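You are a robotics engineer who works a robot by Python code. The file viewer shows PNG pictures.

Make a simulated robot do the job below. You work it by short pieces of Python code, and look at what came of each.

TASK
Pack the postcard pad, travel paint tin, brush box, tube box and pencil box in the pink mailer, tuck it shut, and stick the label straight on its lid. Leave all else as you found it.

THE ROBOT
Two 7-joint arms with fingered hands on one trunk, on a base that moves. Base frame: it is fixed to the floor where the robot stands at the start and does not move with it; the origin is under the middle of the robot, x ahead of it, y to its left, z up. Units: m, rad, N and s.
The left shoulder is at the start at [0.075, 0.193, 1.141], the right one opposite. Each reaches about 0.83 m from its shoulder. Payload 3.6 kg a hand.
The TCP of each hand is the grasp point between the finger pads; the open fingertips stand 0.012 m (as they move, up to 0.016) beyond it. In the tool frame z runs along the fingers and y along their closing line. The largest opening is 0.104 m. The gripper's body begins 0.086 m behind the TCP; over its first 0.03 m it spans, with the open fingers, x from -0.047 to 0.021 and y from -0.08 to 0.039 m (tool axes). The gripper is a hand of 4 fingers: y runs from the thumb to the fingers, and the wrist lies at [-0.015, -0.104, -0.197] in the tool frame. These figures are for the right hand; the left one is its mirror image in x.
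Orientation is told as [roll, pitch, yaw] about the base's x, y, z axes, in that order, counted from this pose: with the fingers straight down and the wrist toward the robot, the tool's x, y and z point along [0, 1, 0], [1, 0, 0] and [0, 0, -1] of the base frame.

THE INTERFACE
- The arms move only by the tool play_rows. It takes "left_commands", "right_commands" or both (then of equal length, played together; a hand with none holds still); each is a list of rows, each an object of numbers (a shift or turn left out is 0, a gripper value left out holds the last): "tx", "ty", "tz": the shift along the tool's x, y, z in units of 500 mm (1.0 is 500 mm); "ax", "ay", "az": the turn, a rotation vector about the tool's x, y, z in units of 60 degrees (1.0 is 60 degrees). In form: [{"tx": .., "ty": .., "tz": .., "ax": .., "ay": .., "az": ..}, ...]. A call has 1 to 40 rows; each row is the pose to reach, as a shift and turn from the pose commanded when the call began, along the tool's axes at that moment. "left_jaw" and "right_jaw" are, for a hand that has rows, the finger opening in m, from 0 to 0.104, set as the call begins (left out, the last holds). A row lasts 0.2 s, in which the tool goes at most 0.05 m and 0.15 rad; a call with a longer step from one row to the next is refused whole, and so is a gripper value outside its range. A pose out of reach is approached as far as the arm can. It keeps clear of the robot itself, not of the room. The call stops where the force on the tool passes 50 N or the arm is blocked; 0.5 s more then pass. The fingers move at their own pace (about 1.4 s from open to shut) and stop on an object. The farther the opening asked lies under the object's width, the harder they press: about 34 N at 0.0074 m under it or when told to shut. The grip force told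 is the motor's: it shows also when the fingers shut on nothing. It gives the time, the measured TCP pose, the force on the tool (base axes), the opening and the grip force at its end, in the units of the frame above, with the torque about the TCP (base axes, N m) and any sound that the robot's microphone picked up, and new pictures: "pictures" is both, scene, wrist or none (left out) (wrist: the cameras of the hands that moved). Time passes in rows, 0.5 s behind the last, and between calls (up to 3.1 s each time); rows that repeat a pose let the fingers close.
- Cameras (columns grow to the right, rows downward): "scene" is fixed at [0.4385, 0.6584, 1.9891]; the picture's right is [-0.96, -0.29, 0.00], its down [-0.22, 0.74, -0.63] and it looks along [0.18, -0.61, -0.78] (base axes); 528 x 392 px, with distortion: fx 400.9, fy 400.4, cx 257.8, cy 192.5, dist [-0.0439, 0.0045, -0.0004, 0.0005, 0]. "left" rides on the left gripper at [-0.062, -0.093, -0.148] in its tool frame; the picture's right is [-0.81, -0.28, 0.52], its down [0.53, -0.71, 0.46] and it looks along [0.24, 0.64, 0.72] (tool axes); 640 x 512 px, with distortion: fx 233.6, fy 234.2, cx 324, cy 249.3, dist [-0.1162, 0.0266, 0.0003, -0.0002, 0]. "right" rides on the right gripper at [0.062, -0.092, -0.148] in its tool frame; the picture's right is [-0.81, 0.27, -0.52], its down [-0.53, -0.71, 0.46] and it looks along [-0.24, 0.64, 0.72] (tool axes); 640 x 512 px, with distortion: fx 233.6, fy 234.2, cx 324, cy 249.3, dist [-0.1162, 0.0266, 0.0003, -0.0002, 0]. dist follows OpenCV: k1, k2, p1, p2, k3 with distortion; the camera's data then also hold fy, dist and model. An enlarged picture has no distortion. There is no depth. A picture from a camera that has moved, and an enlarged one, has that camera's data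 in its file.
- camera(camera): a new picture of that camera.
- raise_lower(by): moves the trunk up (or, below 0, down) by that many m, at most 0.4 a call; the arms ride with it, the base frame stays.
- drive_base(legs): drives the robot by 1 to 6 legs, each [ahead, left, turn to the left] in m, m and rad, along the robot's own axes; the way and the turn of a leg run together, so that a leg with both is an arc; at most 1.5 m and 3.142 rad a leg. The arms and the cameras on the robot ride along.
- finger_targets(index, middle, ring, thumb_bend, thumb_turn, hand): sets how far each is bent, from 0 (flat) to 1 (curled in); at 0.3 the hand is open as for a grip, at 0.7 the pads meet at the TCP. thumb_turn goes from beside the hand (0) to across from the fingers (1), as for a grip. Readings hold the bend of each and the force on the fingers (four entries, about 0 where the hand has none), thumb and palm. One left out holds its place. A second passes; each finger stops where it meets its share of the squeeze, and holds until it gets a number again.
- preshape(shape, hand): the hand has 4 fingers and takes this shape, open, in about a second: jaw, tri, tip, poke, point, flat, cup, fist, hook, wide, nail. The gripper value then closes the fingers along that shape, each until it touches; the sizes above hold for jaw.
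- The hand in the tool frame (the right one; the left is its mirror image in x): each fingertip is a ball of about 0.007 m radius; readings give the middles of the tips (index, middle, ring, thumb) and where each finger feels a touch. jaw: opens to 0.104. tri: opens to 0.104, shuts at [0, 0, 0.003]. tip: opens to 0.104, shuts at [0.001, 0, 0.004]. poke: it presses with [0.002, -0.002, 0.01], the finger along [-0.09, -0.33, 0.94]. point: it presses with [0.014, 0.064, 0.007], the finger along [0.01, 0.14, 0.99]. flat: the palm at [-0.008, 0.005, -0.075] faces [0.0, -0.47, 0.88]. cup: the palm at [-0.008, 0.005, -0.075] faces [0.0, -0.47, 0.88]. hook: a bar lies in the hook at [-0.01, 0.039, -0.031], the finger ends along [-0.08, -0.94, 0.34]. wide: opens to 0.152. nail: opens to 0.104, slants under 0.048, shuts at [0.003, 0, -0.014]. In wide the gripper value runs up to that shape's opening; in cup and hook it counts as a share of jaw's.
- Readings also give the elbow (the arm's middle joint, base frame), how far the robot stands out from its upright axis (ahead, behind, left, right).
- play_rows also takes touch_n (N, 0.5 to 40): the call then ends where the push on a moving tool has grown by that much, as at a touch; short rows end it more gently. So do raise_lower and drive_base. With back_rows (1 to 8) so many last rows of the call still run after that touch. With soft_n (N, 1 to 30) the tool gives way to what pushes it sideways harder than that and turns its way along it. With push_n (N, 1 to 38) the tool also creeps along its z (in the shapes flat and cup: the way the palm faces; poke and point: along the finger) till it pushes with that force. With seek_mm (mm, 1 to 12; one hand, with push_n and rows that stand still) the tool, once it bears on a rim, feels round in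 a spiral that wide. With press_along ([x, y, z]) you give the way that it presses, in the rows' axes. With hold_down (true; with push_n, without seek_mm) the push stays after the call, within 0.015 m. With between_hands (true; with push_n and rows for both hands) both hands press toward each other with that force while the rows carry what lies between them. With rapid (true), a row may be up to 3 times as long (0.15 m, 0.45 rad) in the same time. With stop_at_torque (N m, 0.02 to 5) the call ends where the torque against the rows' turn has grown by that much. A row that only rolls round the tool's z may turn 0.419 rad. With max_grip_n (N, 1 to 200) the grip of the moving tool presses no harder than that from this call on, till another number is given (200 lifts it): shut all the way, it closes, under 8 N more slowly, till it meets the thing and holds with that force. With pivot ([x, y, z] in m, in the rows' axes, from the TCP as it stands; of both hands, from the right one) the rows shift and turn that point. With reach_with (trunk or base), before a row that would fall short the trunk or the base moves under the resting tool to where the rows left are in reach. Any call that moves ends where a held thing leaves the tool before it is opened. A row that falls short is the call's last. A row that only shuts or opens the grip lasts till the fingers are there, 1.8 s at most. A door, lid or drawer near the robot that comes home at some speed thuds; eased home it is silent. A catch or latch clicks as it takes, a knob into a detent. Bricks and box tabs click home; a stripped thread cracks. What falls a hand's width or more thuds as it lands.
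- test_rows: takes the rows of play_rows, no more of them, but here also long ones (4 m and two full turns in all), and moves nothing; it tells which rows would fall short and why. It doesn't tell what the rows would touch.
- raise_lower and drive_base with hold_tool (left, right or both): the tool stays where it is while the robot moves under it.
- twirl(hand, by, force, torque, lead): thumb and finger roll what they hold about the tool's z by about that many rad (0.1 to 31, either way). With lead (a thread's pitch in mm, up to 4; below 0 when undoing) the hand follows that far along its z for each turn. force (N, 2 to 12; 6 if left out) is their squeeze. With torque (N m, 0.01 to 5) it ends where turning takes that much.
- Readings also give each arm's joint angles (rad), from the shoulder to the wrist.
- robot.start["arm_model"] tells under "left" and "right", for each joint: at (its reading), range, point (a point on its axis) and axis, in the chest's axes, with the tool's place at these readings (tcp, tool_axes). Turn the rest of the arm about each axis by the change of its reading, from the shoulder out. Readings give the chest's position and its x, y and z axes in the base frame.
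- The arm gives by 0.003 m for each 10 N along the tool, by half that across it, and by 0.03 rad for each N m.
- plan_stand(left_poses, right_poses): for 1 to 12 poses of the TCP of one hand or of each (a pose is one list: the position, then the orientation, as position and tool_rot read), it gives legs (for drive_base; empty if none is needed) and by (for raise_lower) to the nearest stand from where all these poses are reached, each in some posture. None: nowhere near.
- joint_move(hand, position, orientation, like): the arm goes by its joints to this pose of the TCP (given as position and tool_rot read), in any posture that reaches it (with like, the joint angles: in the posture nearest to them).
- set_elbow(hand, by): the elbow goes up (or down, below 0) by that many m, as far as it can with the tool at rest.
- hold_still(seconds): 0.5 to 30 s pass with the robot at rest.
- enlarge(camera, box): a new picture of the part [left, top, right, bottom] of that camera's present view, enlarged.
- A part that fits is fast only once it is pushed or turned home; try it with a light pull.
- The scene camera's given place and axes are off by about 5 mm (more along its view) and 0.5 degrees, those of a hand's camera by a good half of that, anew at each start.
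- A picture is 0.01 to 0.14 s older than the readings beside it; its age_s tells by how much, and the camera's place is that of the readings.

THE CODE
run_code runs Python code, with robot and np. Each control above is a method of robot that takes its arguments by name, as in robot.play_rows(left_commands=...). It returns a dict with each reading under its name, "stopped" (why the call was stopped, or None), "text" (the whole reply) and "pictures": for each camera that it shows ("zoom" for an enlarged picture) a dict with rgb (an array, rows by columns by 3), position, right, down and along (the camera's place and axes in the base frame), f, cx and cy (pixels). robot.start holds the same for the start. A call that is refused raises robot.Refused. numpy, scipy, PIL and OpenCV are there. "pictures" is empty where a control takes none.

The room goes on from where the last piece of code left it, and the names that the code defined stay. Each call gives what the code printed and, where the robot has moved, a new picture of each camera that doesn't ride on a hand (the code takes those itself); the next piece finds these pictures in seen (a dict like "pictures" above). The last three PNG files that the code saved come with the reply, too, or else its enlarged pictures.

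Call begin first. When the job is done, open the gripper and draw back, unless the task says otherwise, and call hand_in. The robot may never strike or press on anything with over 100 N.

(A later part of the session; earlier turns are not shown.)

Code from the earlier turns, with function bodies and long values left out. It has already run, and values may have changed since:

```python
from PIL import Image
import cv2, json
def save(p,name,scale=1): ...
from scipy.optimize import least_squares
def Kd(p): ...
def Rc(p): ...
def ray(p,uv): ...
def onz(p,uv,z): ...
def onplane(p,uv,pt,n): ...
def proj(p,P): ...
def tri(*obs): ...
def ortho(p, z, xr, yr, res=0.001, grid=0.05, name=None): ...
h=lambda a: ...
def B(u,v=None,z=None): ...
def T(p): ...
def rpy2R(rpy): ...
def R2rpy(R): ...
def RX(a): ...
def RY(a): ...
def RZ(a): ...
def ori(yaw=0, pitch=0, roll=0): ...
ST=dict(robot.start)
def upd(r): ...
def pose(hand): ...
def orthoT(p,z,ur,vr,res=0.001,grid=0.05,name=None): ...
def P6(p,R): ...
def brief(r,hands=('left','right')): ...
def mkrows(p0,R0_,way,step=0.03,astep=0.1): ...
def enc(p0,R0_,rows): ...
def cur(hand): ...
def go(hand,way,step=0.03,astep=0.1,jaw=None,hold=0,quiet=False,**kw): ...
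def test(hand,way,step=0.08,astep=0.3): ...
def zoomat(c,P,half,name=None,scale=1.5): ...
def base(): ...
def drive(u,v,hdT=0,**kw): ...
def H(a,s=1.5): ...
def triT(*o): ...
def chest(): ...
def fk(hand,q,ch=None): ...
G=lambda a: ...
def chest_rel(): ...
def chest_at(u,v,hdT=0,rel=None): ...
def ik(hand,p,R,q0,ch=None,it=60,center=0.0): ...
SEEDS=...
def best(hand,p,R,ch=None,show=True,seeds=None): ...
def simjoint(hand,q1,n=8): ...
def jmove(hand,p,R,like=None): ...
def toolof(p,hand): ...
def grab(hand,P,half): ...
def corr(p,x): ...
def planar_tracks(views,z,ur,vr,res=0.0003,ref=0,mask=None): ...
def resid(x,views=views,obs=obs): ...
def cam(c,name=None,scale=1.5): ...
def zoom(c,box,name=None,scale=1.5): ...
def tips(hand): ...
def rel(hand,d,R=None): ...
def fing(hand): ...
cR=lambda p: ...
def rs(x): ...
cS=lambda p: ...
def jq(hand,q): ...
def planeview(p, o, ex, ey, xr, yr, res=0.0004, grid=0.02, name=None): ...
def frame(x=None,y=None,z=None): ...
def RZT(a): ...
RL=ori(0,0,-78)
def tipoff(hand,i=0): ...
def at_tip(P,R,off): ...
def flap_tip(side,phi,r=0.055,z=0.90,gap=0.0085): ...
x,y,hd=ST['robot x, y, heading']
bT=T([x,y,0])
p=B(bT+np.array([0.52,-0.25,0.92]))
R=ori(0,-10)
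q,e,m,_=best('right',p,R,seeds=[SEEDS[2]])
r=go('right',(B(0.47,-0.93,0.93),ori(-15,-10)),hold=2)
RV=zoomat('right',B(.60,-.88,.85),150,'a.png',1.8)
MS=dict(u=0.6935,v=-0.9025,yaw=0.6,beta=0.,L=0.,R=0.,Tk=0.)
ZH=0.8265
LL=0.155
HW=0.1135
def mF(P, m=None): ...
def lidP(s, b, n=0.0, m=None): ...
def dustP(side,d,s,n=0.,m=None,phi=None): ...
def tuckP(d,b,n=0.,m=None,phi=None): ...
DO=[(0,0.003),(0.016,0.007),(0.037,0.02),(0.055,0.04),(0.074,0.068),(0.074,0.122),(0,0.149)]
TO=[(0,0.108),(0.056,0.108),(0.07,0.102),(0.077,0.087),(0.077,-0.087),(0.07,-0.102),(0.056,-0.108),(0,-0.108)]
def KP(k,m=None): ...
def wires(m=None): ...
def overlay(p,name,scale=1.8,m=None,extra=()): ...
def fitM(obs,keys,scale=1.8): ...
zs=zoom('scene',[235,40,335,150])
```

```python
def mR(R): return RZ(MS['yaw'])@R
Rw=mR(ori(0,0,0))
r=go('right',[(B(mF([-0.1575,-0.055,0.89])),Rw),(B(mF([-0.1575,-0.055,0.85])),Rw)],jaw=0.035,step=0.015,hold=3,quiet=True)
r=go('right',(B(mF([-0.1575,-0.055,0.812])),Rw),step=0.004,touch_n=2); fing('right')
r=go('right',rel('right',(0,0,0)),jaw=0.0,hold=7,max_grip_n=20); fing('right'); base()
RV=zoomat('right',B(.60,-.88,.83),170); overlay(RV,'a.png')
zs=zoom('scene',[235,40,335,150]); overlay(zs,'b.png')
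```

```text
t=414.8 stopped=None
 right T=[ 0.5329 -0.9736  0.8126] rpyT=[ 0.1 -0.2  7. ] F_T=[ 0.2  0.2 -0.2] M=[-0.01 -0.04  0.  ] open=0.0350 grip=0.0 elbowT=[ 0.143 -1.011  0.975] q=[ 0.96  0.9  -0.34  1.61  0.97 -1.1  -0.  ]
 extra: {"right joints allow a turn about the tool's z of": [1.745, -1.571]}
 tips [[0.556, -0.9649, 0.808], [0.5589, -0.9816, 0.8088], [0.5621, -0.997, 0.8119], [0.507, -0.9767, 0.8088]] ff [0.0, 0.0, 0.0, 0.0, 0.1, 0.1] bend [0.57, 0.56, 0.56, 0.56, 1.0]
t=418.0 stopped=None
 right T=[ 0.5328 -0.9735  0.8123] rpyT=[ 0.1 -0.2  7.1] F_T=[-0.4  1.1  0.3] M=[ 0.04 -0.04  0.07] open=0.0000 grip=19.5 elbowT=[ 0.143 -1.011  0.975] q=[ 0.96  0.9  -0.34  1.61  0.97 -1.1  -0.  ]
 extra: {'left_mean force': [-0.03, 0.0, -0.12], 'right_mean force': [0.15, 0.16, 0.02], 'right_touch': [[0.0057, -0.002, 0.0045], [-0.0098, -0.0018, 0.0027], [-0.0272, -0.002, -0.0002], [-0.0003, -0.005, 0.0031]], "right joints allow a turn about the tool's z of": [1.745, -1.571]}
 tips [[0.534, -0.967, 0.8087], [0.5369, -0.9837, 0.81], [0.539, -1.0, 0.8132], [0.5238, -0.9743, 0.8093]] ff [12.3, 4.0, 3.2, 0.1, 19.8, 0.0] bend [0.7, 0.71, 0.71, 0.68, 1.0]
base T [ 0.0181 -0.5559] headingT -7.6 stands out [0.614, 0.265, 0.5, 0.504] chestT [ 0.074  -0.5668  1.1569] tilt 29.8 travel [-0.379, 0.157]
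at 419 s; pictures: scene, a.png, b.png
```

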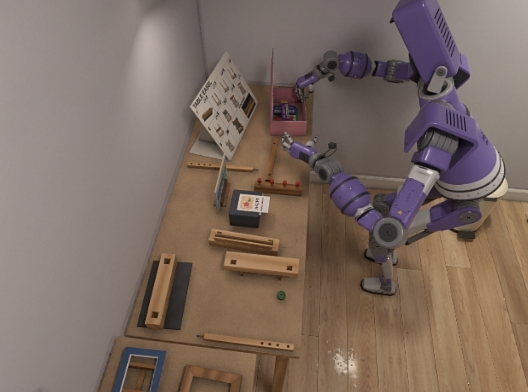

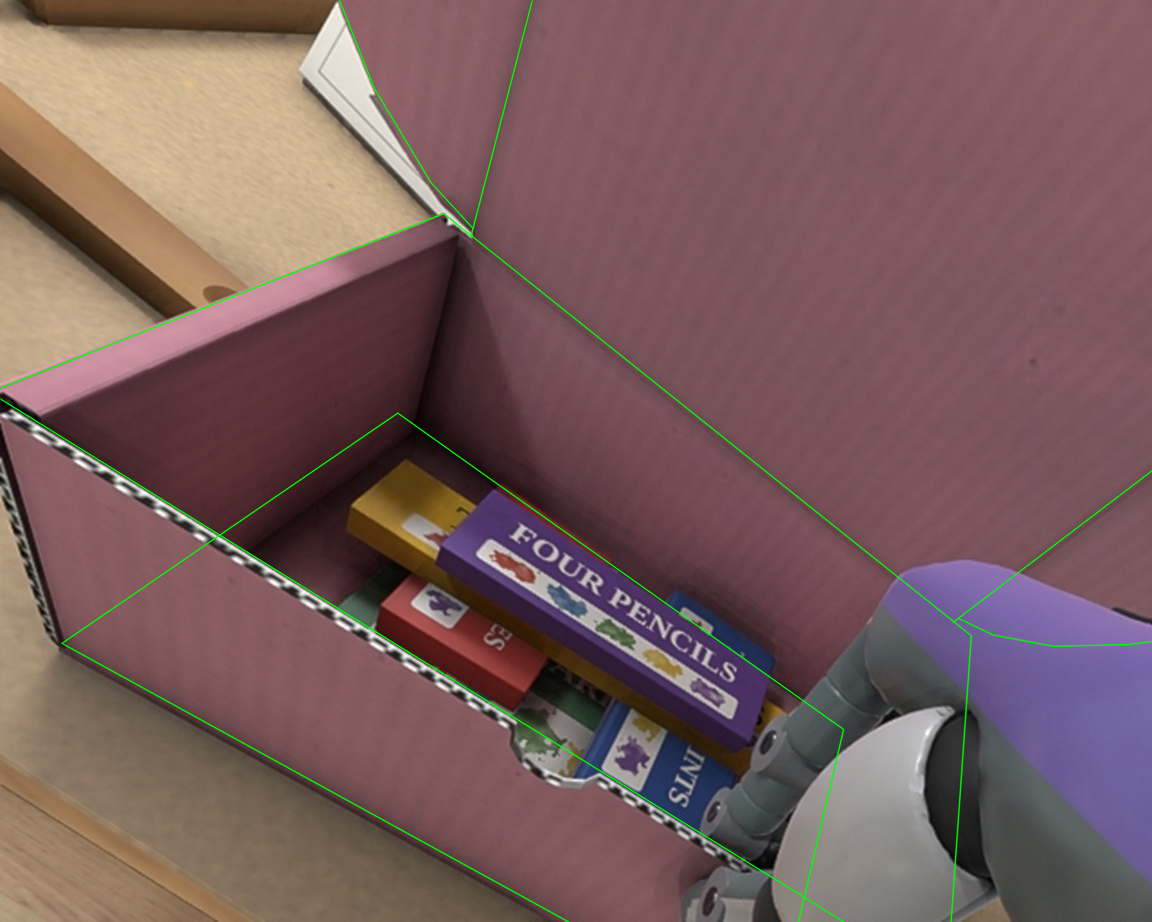

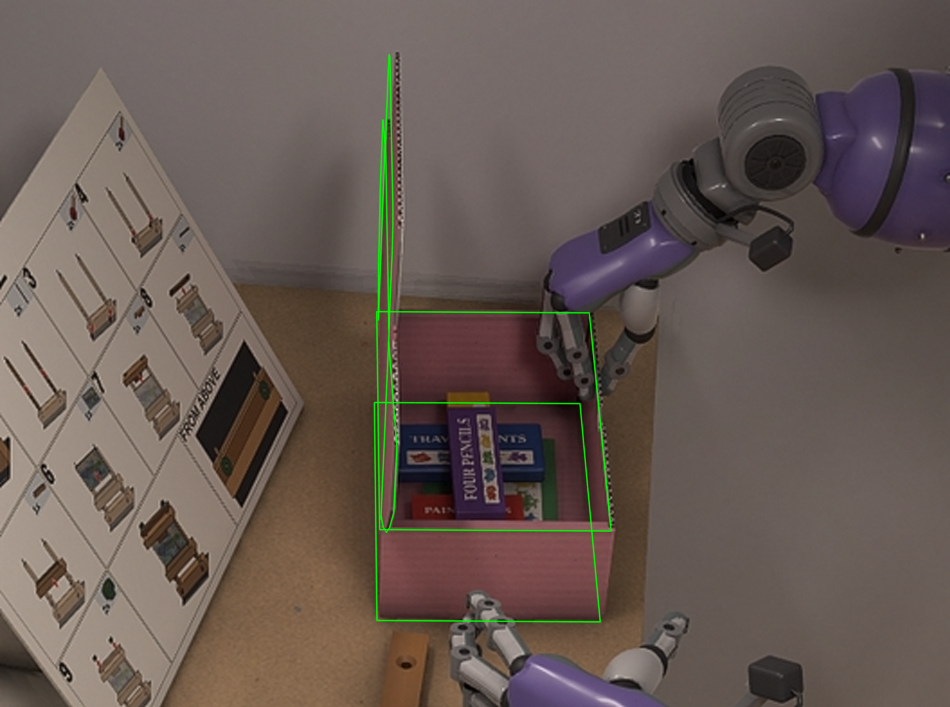

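```python
MS.update(u=0.692,v=-0.9025,yaw=0.6)
z=T(cur('right')[0])[2]
r=go('right',(B(mF([-0.1575,-0.055,z])),mR(ori(0,0,0))),step=0.003,astep=0.015,hold=2)
r=go('right',rel('right',(0,0,0)),hold=8,push_n=10,hold_down=True); fing('right')
RV=zoom('right',[60,60,400,380]); overlay(RV,'a.png')
zs=zoom('scene',[235,40,335,150]); overlay(zs,'b.png')
```

```text
t=423.2 stopped=None
 right T=[ 0.5365 -0.9602  0.8115] rpyT=[ 0.1 -0.2  0.7] F_T=[-0.9 -1.6 -0.7] M=[ 0.01  0.03 -0.06] open=0.0000 grip=20.6 elbowT=[ 0.146 -1.007  0.966] q=[ 0.95  0.87 -0.35  1.67  0.84 -1.14  0.18]
 extra: {'left_mean force': [-0.48, -0.15, -0.47], 'right_mean force': [0.52, -1.45, 0.96], 'right_touch': [[0.0106, -0.0032, 0.0039], [-0.0107, -0.002, 0.002], [-0.0266, -0.0021, 0.0003], [0.0005, -0.0066, 0.0023]], "right joints allow a turn about the tool's z of": [1.571, -1.745]}
t=425.3 stopped=None
 right T=[ 0.536  -0.9596  0.8123] rpyT=[ 0.3 -0.3  1.1] F_T=[-2.9  2.   9.7] M=[-0.02  0.07  0.1 ] open=0.0000 grip=20.1 elbowT=[ 0.147 -1.005  0.965] q=[ 0.94  0.87 -0.35  1.67  0.84 -1.13  0.17]
 extra: {'left_mean force': [-0.03, -0.08, 0.08], 'right_mean force': [-3.6, 0.01, 9.24], 'right_still pressing with': 10, 'right_touch': [[0.0052, -0.003, 0.0042], [-0.0108, -0.002, 0.0041], [-0.0266, -0.002, -0.0001], [-0.0004, -0.0063, 0.0016]], "right joints allow a turn about the tool's z of": [2.793, -1.745]}
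 tips [[0.5382, -0.9548, 0.8085], [0.5388, -0.9708, 0.8079], [0.5394, -0.9867, 0.8131], [0.5255, -0.9597, 0.809]] ff [11.1, 3.0, 4.3, 0.0, 21.7, 0.0] bend [0.71, 0.71, 0.71, 0.68, 1.0]
at 426 s; pictures: scene, a.png, b.png
```

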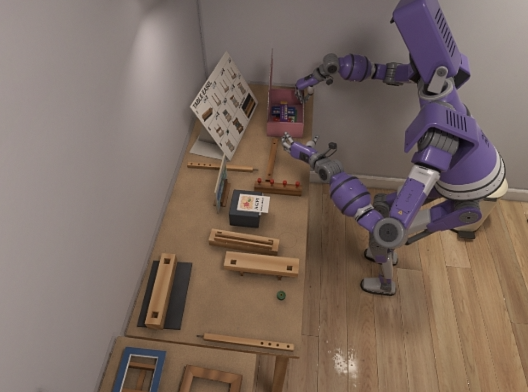

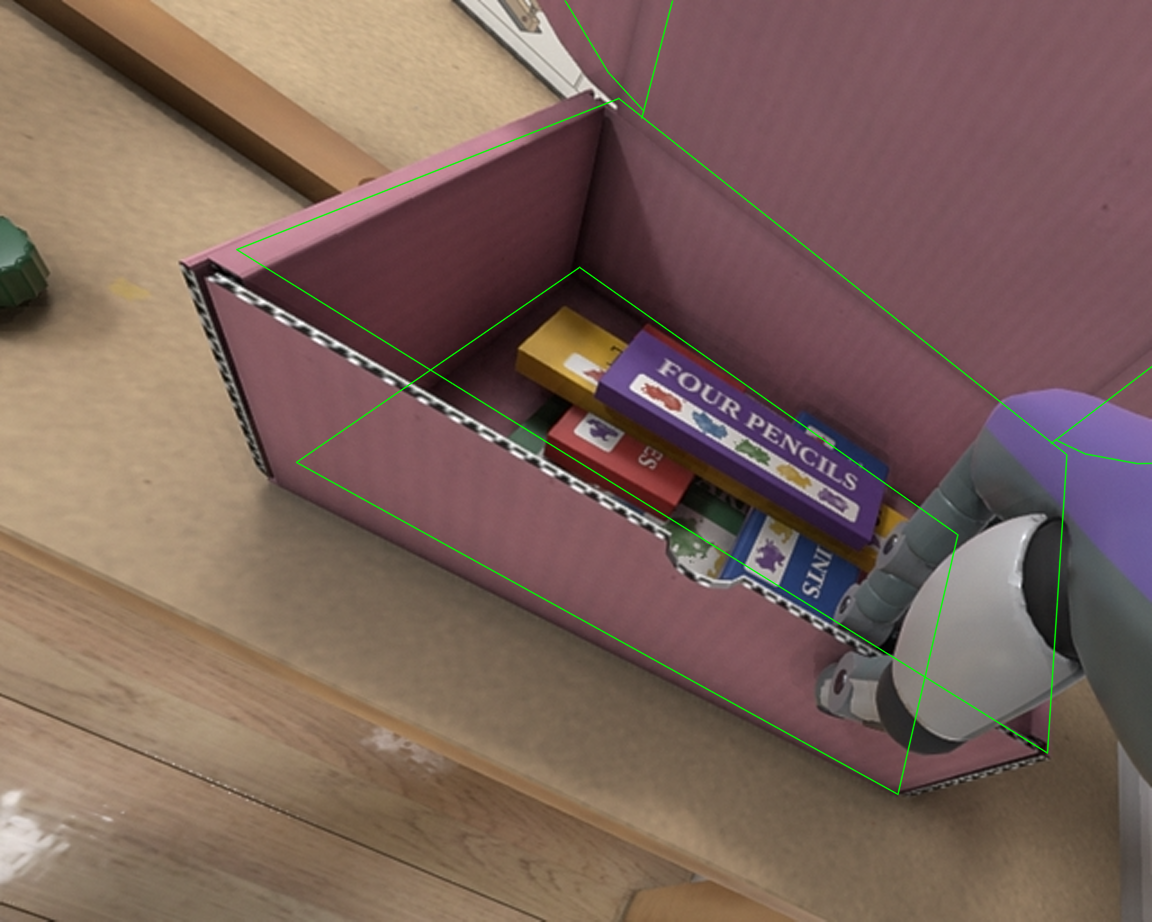

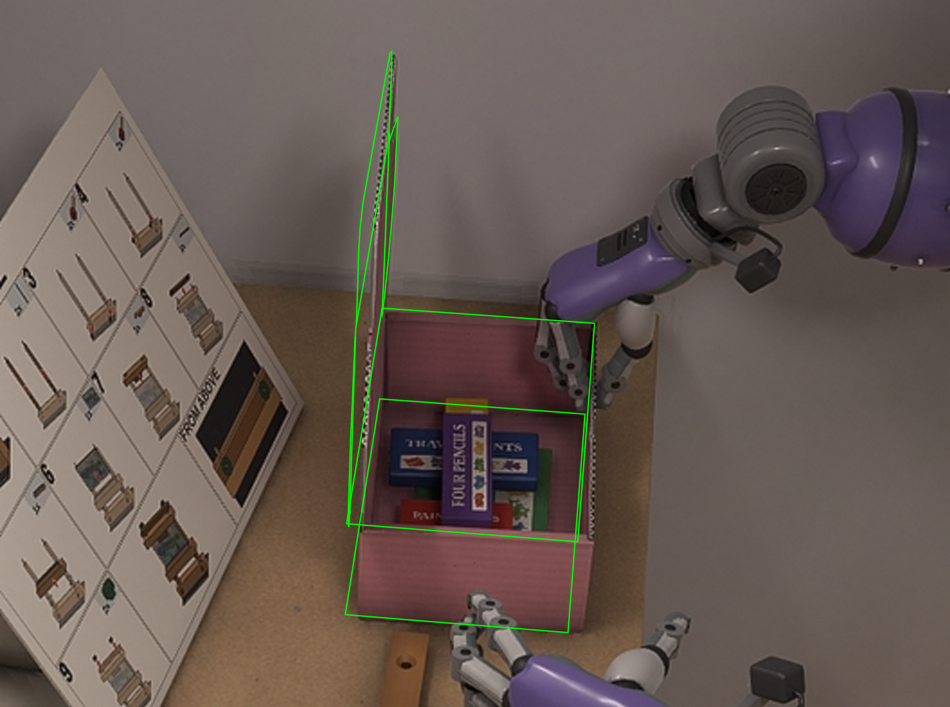

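```python
fitM([(RV,'FLt',(179,263)),(RV,'FLb',(267,476)),(RV,'BLo',(592,92)),(RV,'FRt',(1048,755)),(RV,'FRb',(900,794))],['u','v','yaw'])
RLm=mR(RL); oL=tipoff('left')
def sweepL(a0,a1,d=0.055,s=0.074,n=0.009,st=5): return [at_tip(dustP('L',d,s,n,phi=a),RLm,oL) for a in np.arange(a0,a1+0.1*np.sign(st),st)]
r=go('left',[at_tip(dustP('L',0.13,0.085,0.022,phi=0),RLm,oL),at_tip(dustP('L',0.058,0.074,0.022,phi=0),RLm,oL)],step=0.015,hold=3)
r=go('left',sweepL(0,50),step=0.006,hold=5); fing('left'); print(ST['right_force'])
RV=zoom('right',[100,0,420,256]); overlay(RV,'a.png',m={**MS,'L':50})
zs=zoom('scene',[235,40,335,150]); overlay(zs,'b.png',m={**MS,'L':50})
```

```text
{'u': 0.6868, 'v': -0.8964, 'yaw': 2.6987, 'beta': 0.6309, 'L': 4.2192, 'R': 0.0, 'Tk': 0.0} res mm [1.8 1.3 0.5 0.8 1.5]
t=433.0 stopped=None
 left T=[ 0.6431 -0.7228  0.8952] rpyT=[-78.2  -0.2   2.7] F_T=[ 0.3 -0.4 -0.3] M=[-0.    0.03 -0.03] open=0.0975 grip=0.1 elbowT=[ 0.32  -0.328  0.913] q=[ 1.16  0.31 -0.83  1.4   0.78 -0.26  1.32]
 extra: {'left_mean force': [0.07, -0.06, 0.24], 'right_mean force': [-4.79, 0.84, 10.47], 'right_still pressing with': 10, 'right_touch': [[0.0046, -0.0016, 0.0031], [-0.0122, -0.0015, 0.0036], [-0.028, -0.0007, -0.0005], [-0.0011, -0.0048, 0.0022]], "left joints allow a turn about the tool's z of": [1.222, -2.094]}
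t=436.9 stopped=None
 left T=[ 0.5857 -0.7405  0.8938] rpyT=[-78.1   0.1   3.1] F_T=[ 1.5  2.2 -1.2] M=[-0.    0.04  0.13] open=0.0982 grip=0.1 elbowT=[ 0.274 -0.346  0.875] q=[ 0.96  0.23 -0.7   1.62  0.5  -0.41  1.4 ]
 extra: {'left_mean force': [0.9, 2.18, -1.04], 'left_touch': [[-0.0058, 0.0556, 0.006], [0.0111, 0.0554, 0.0065], None, None], 'right_mean force': [-4.66, 0.97, 10.11], 'right_still pressing with': 10, 'right_touch': [[0.0054, -0.0018, 0.0038], [-0.0126, -0.0022, 0.0042], [-0.0289, -0.0009, 0.0004], [-0.0011, -0.0052, 0.0022]], "left joints allow a turn about the tool's z of": [1.745, -2.793]}
 tips [[0.6452, -0.7422, 0.8982], [0.6458, -0.7378, 0.8826], [0.6445, -0.732, 0.8656], [0.5254, -0.7447, 0.8944]] ff [2.0, 0.5, 0.0, 0.0, 0.1, 0.0] bend [0.3, 0.3, 0.31, 0.34, 0.97]
[-4.7, 1.1, 10.2]
at 437 s; pictures: scene, a.png, b.png
```

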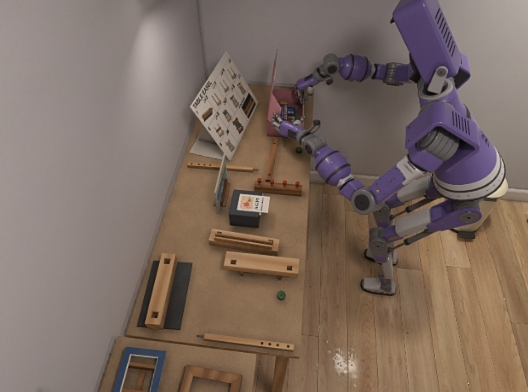

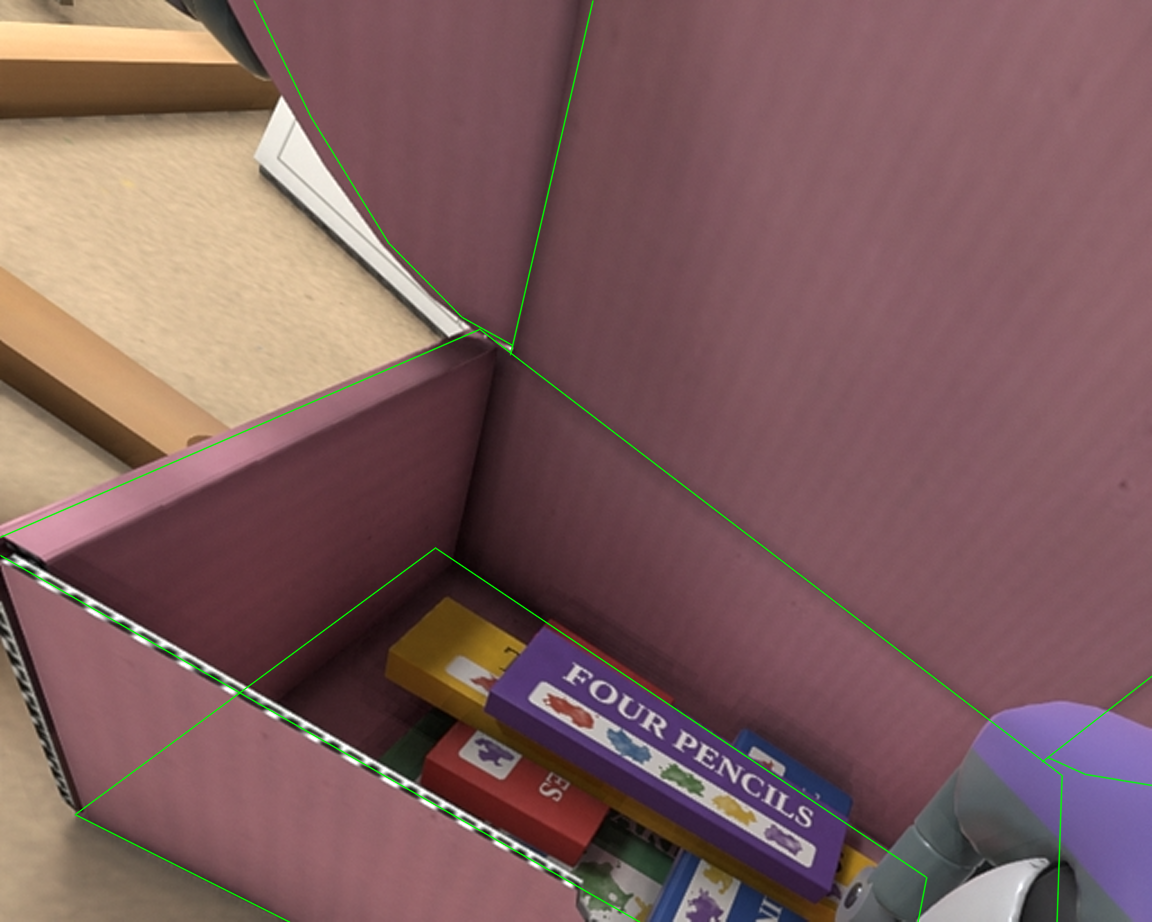

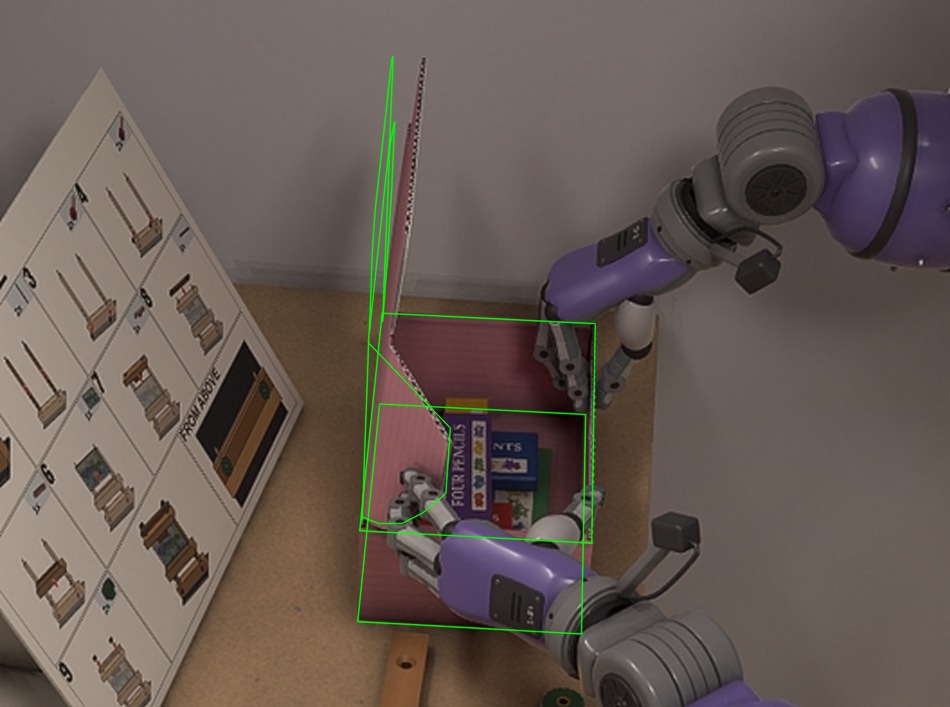

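```python
def mf(hand='left'): 
    print('  meanF',T(ST.get(hand+'_mean force',[0,0,0])).round(2),'ff',ST[hand+'_finger forces'],'touch',ST.get(hand+'_touch'))
MS['beta']=2
ims_=[]
for a0,a1 in [(55,75),(80,100),(105,125),(130,145)]:
    ST.pop('left_touch',None)
    r=go('left',sweepL(a0,a1),step=0.006,hold=4,quiet=True); print(a1); mf()
    zs=zoom('scene',[250,45,320,135]); overlay(zs,'t.png',1.2,m={**MS,'L':a1}); ims_.append(np.array(Image.open('t.png')))
    if r['stopped'] or np.linalg.norm(r['left_force'])>7: break
Image.fromarray(np.hstack([i[:,120:500] for i in ims_])).save('a.png')
RV=cam('right','b.png')
```

```text
75
  meanF [ 1.71  1.65 -1.1 ] ff [2.0, 0.1, 0.1, 0.1, 0.1, 0.0] touch [[-0.0075, 0.0565, 0.0076], None, None, None]
100
  meanF [0.09 1.3  0.28] ff [1.2, 0.1, 0.0, 0.0, 0.0, 0.0] touch [[-0.0101, 0.054, 0.0111], None, None, None]
125
  meanF [-0.41  1.59  0.42] ff [0.0, 1.2, 0.0, 0.1, 0.1, 0.0] touch [None, [0.0071, 0.0619, 0.0126], None, None]
145
  meanF [-0.38  0.96  0.43] ff [0.1, 1.5, 0.1, 0.0, 0.0, 0.0] touch [None, [0.0073, 0.0625, 0.0125], None, None]
at 447 s; pictures: scene, t.png, a.png, b.png
```

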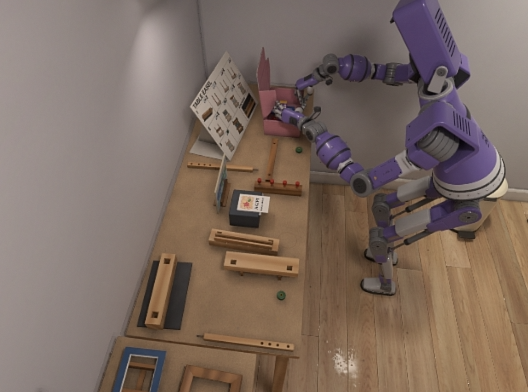

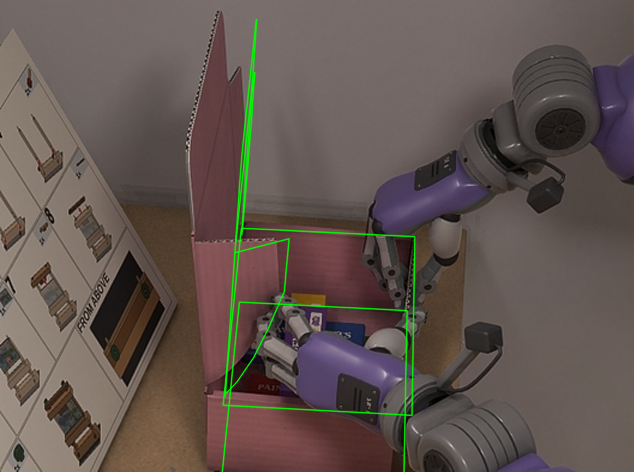

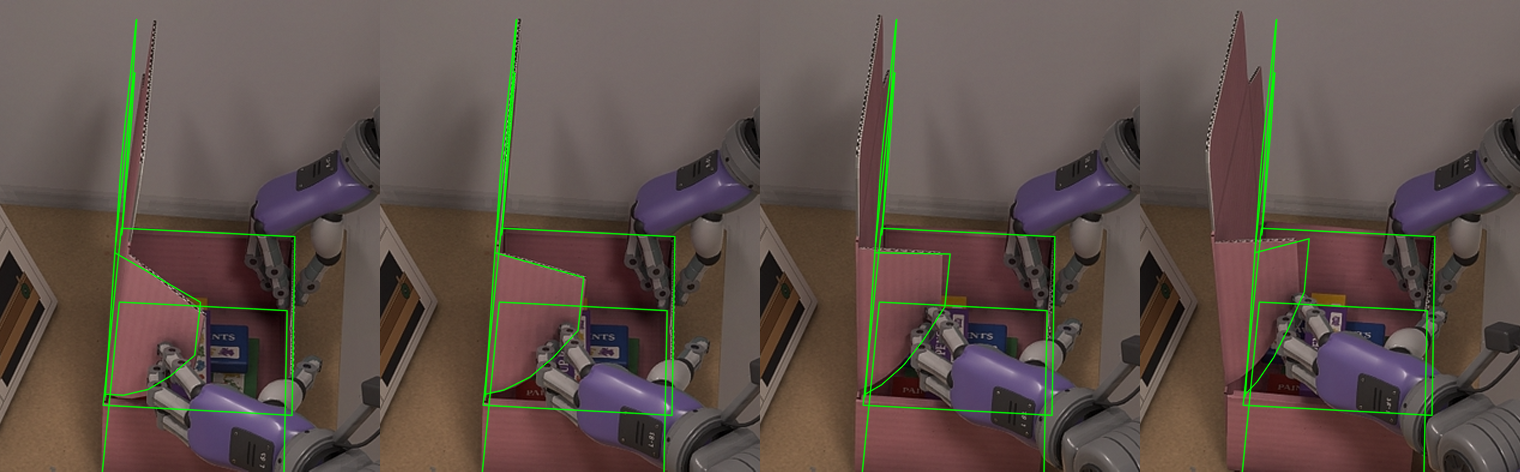

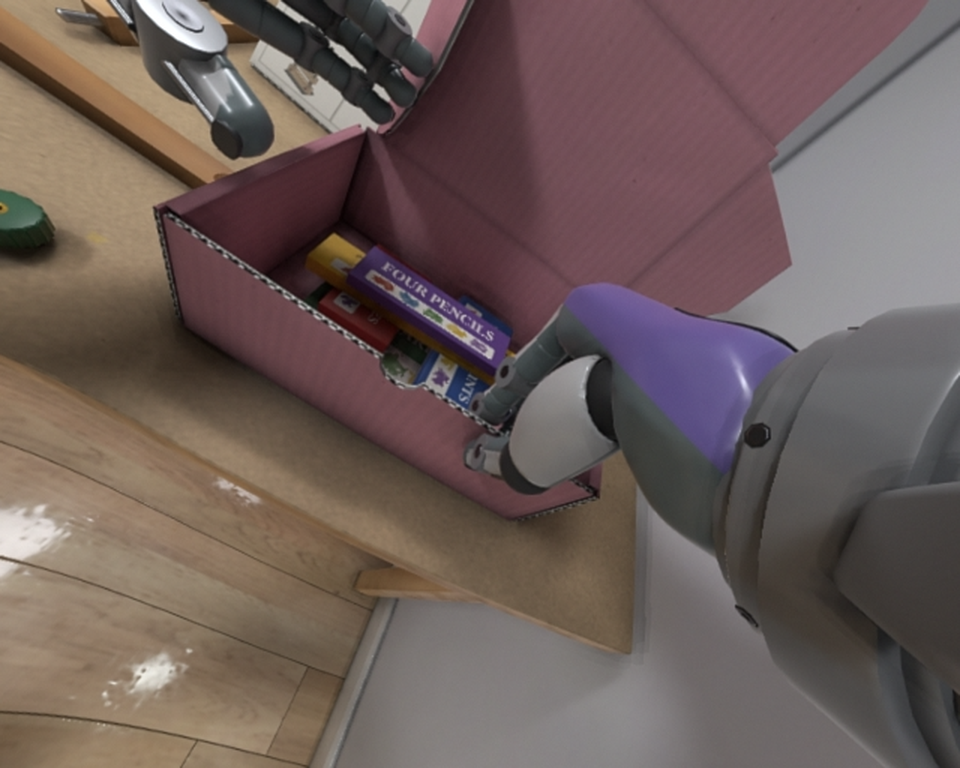

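```python
ims_=[]
for a0,a1 in [(140,115),(110,85),(80,55)]:
    ST.pop('left_touch',None)
    r=go('left',sweepL(a0,a1,st=-5),step=0.006,hold=4,quiet=True); print(a1); mf()
    zs=zoom('scene',[250,45,320,135]); overlay(zs,'t.png',1.2,m={**MS,'L':a1}); ims_.append(np.array(Image.open('t.png')))
r=go('left',rel('left',(0,0.06,0)),step=0.01,hold=3,quiet=True)
zs=zoom('scene',[250,45,320,135],'c.png',1.8); overlay(zs,'t.png',1.2,m={**MS,'L':90}); ims_.append(np.array(Image.open('t.png')))
Image.fromarray(np.hstack([i[:,120:500] for i in ims_])).save('a.png')
RV=zoom('right',[90,0,420,300],'b.png',1.8); save(zs,'c.png',1.8)
```

```text
115
  meanF [-0.16  0.06 -0.04] ff [0.0, 0.0, 0.0, 0.0, 0.0, 0.0] touch None
85
  meanF [-0.03 -0.01 -0.17] ff [0.1, 0.1, 0.0, 0.0, 0.0, 0.0] touch None
55
  meanF [-0.24  0.06  0.03] ff [0.0, 0.0, 0.1, 0.0, 0.0, 0.0] touch None
at 458 s; pictures: scene, a.png, b.png, c.png
```

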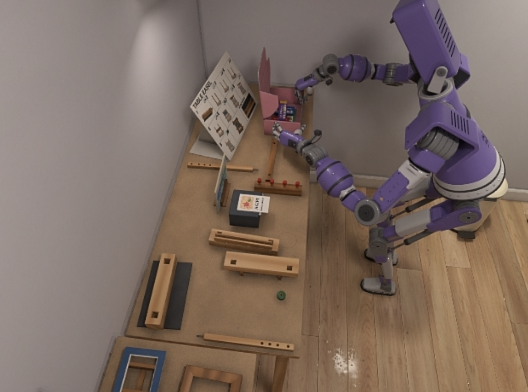

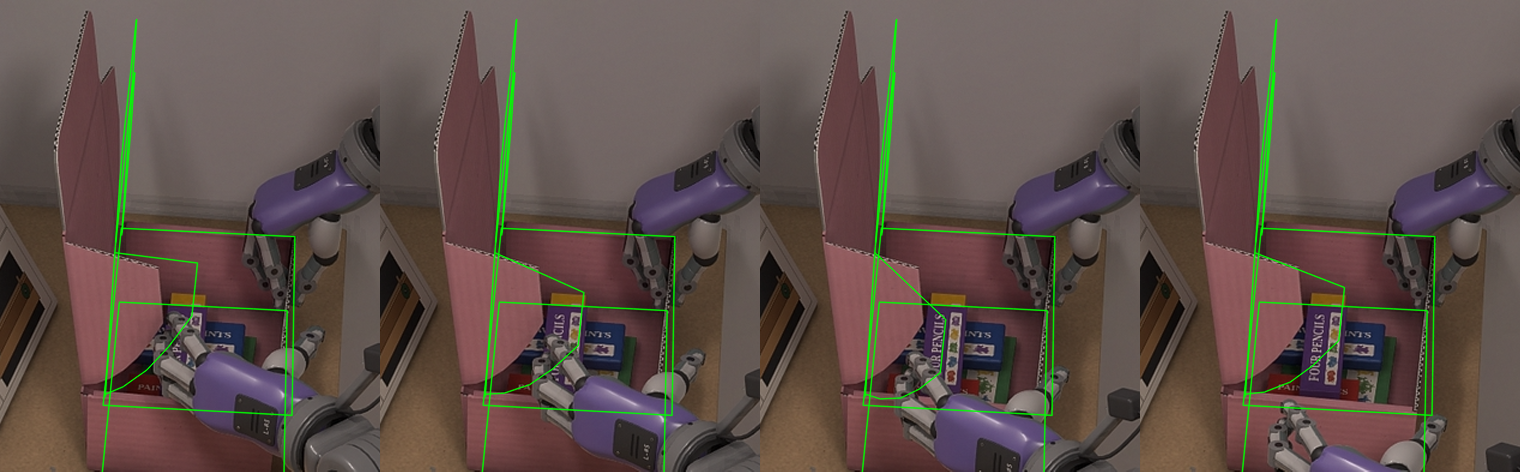

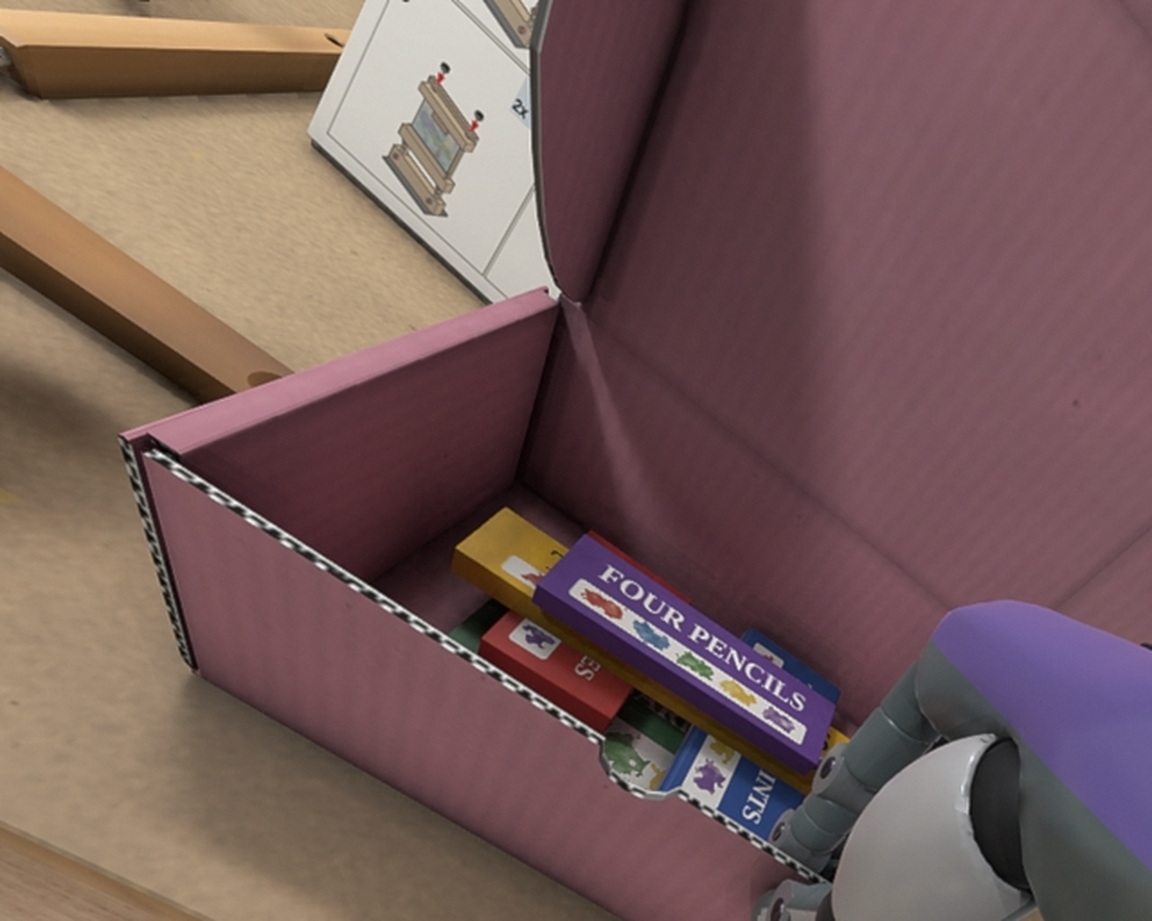

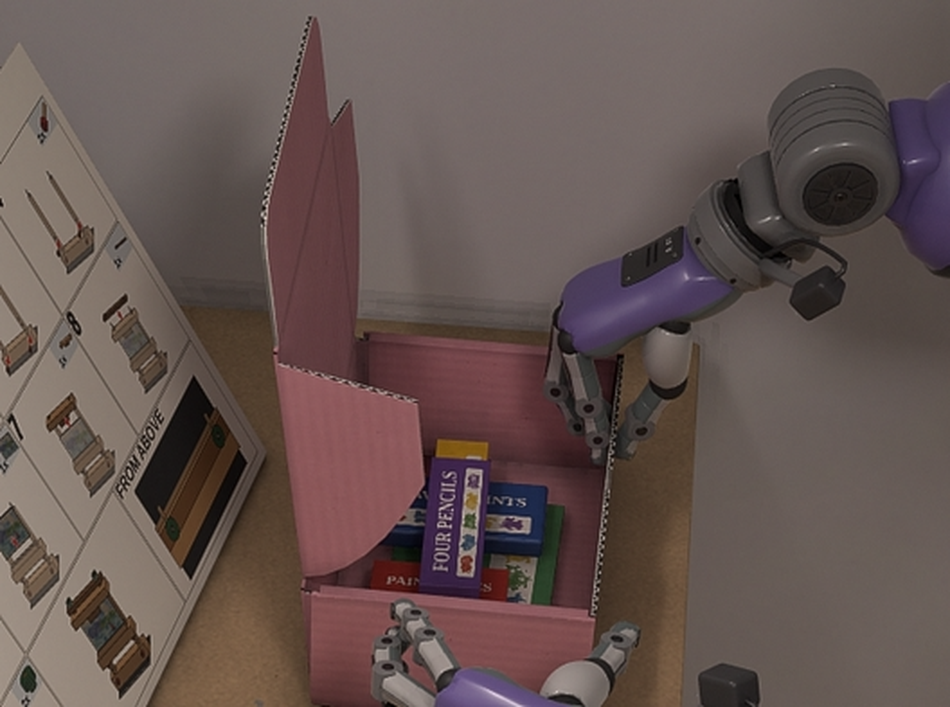

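```python
MS['L']=105; MS['beta']=-5
fitM([(RV,'FLt',(118,436)),(RV,'FLb',(189,670)),(RV,'BLo',(546,287)),(RV,'L0',(535,50)),(zs,'FLt',(594,616)),(zs,'FRt',(622,354)),(zs,'BLo',(306,592)),(zs,'lidL',(276,349)),(zs,'L1',(418,400)),(zs,'L0',(424,480)),(zs,'R1',(350,100))],['u','v','yaw','beta','L'])
r=upd(robot.hold_still(seconds=10))
zs2=zoom('scene',[250,45,320,135]); overlay(zs2,'a.png')
RV2=zoom('right',[90,0,420,300]); overlay(RV2,'b.png')
```

```text
{'u': 0.6945, 'v': -0.9058, 'yaw': -0.6648, 'beta': -8.6809, 'L': 91.3685, 'R': 0.0, 'Tk': 0.0} res mm [2.9 1.5 1.2 2.1 2.8 0.4 2.6 3.2 0.8 3.1 1. ]
at 471 s; pictures: scene, a.png, b.png
```

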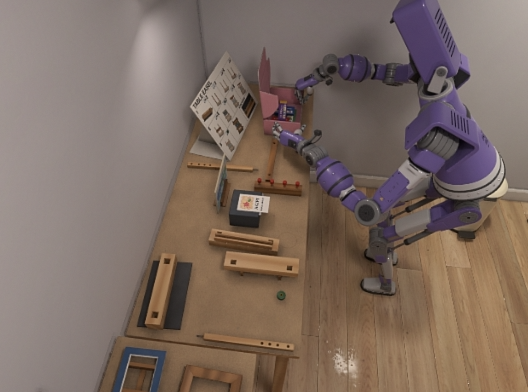

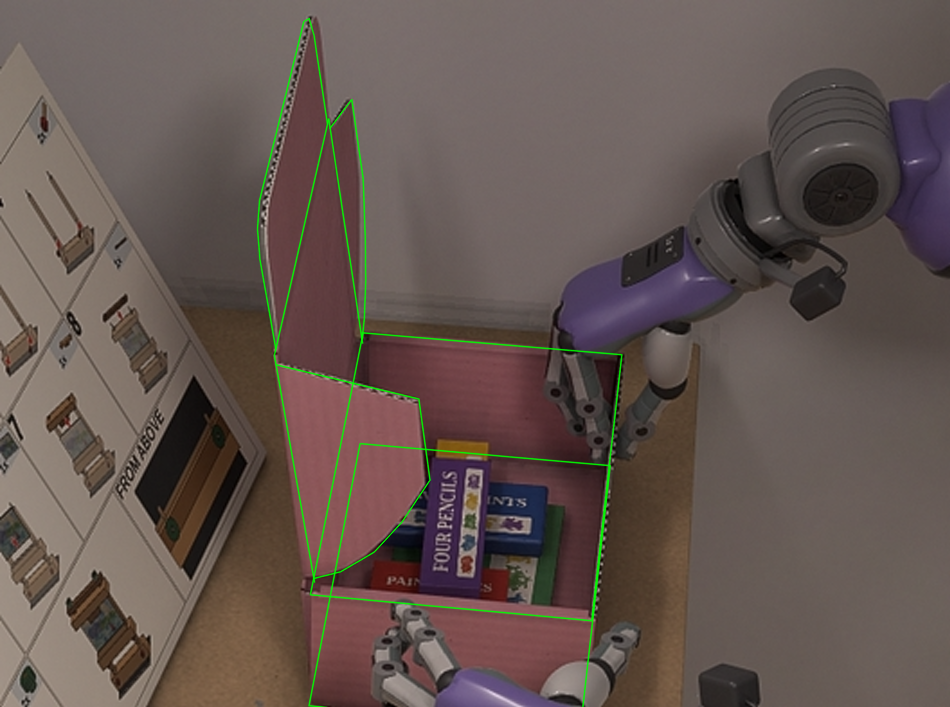

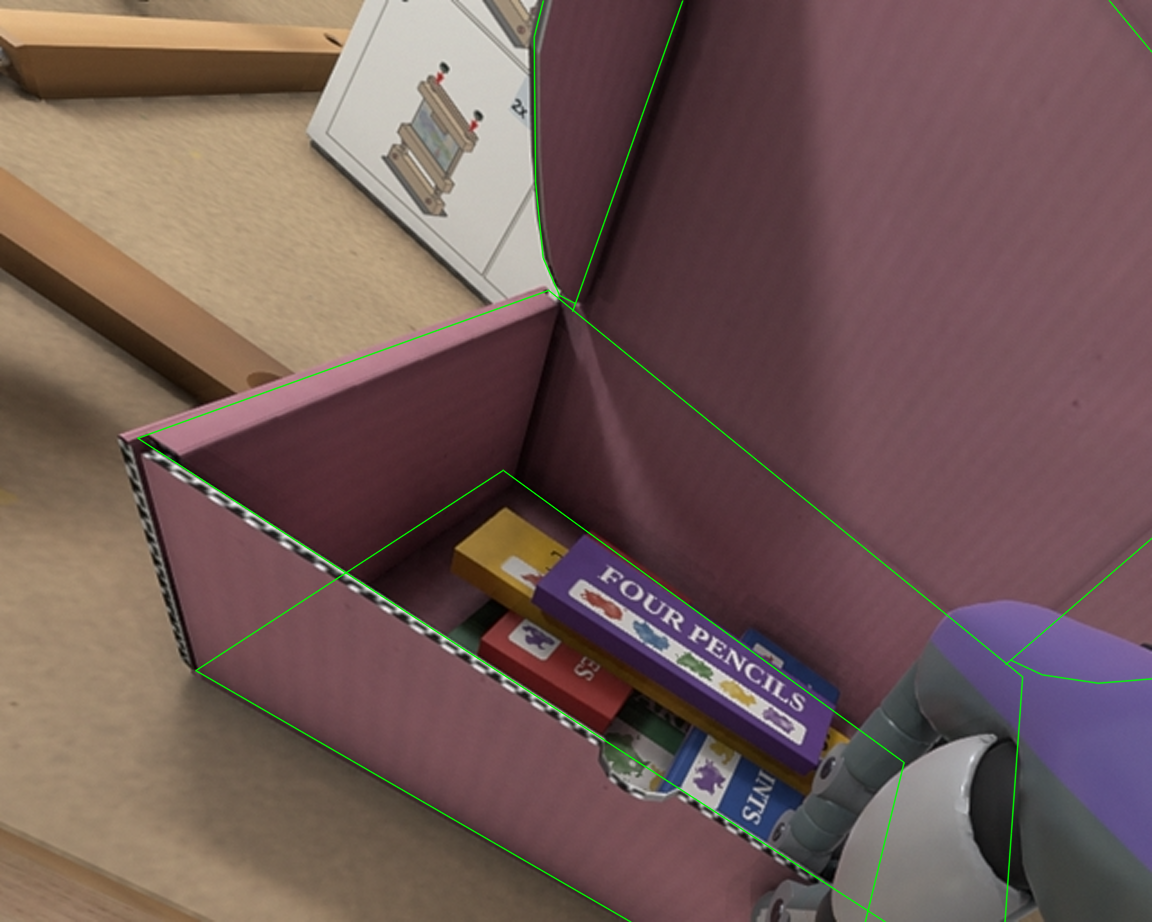

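```python
keep=dict(MS); zq=dict(zs); zq['sc']=1.2
fitM([(zq,'L1',(276,239)),(zq,'lidL',(193,236))],['beta','L']); 
MS.update(keep); fitM([(zs,'L1',(418,400)),(zs,'lidL',(276,349))],['beta','L']); MS.update(keep)
# distance of the middle fingertip from the flap plane at the deepest push
P=T(at_tip(dustP('L',0.055,0.074,0.009,m=dict(u=0.6868,v=-0.8964,yaw=2.7,beta=2),phi=145),RLm,oL)[0]+RLm@tipoff('left',1))
for ph in (105,110,115,120):
    a=dustP('L',0,0.05,0,phi=ph); n=(dustP('L',0,0.05,1,phi=ph)-a); print(ph,(P-a)@n)
```

```text
{'u': 0.6945, 'v': -0.9058, 'yaw': -0.6648, 'beta': -5.5558, 'L': 125.341, 'R': 0.0, 'Tk': 0.0} res mm [0.3 0.2]
{'u': 0.6945, 'v': -0.9058, 'yaw': -0.6648, 'beta': -8.4549, 'L': 90.5437, 'R': 0.0, 'Tk': 0.0} res mm [0.7 3.1]
105 -0.015554907999637274
110 -0.009821636113140643
115 -0.004013615645356998
120 0.0018249508609752066
at 471 s; pictures: none, as the robot has not moved
```

```python
RLm=mR(RL)
r=go('left',[at_tip(dustP('L',0.055,0.078,0.03,phi=90),RLm,oL)],step=0.01,quiet=True)
r=go('left',sweepL(90,132,s=0.078,n=0.008,st=6),step=0.006,hold=3,quiet=True); mf()
zs=zoom('scene',[250,45,320,135]); overlay(zs,'a.png',m={**MS,'L':130})
```

```text
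meanF [-0.83  2.04  0.43] ff [0.0, 1.8, 0.0, 0.0, 0.0, 0.0] touch [None, [0.0074, 0.0631, 0.0124], None, None]
at 478 s; pictures: scene, a.png
```

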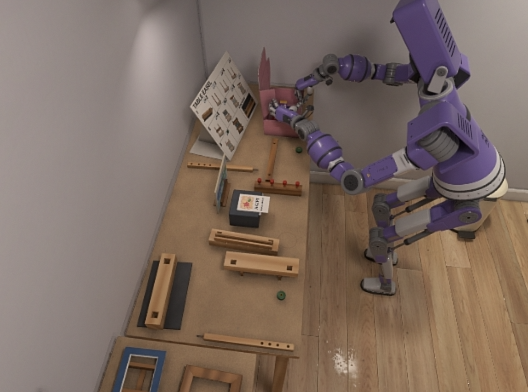

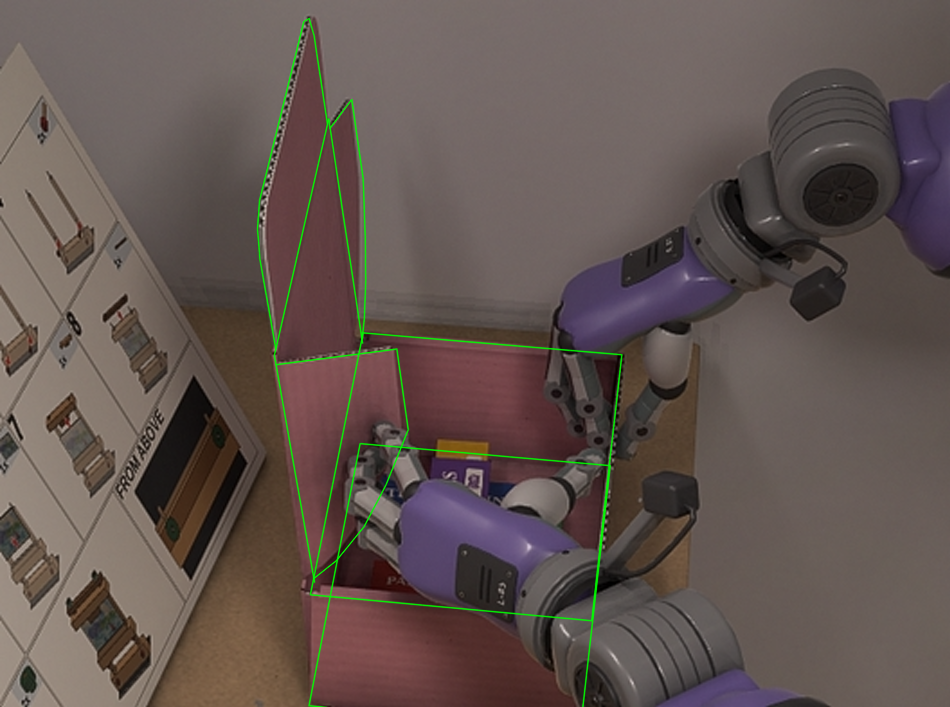

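```python
r=go('left',sweepL(126,78,s=0.078,n=0.008,st=-6)+[at_tip(dustP('L',0.055,0.078,0.07,phi=90),RLm,oL)],step=0.008,hold=3,quiet=True)
zs=zoom('scene',[250,45,320,135]); overlay(zs,'a.png',m={**MS,'L':95})
RV=zoom('right',[90,0,420,300]); overlay(RV,'b.png',m={**MS,'L':95})
Rs=mR(ori(-90,0,0)); Ps=B(mF([-0.122,0.1205,0.812]))
best('left',Ps,Rs,seeds=[SEEDS[2]]);
```

```text
err 0.000 margin 0.32 q=[ 1.67 -0.08 -1.17  0.78  1.42 -1.06 -0.79] elbowT=[ 0.394 -0.467  1.031] wristT=[ 0.59  -0.68   1.009]
at 485 s; pictures: scene, a.png, b.png
```

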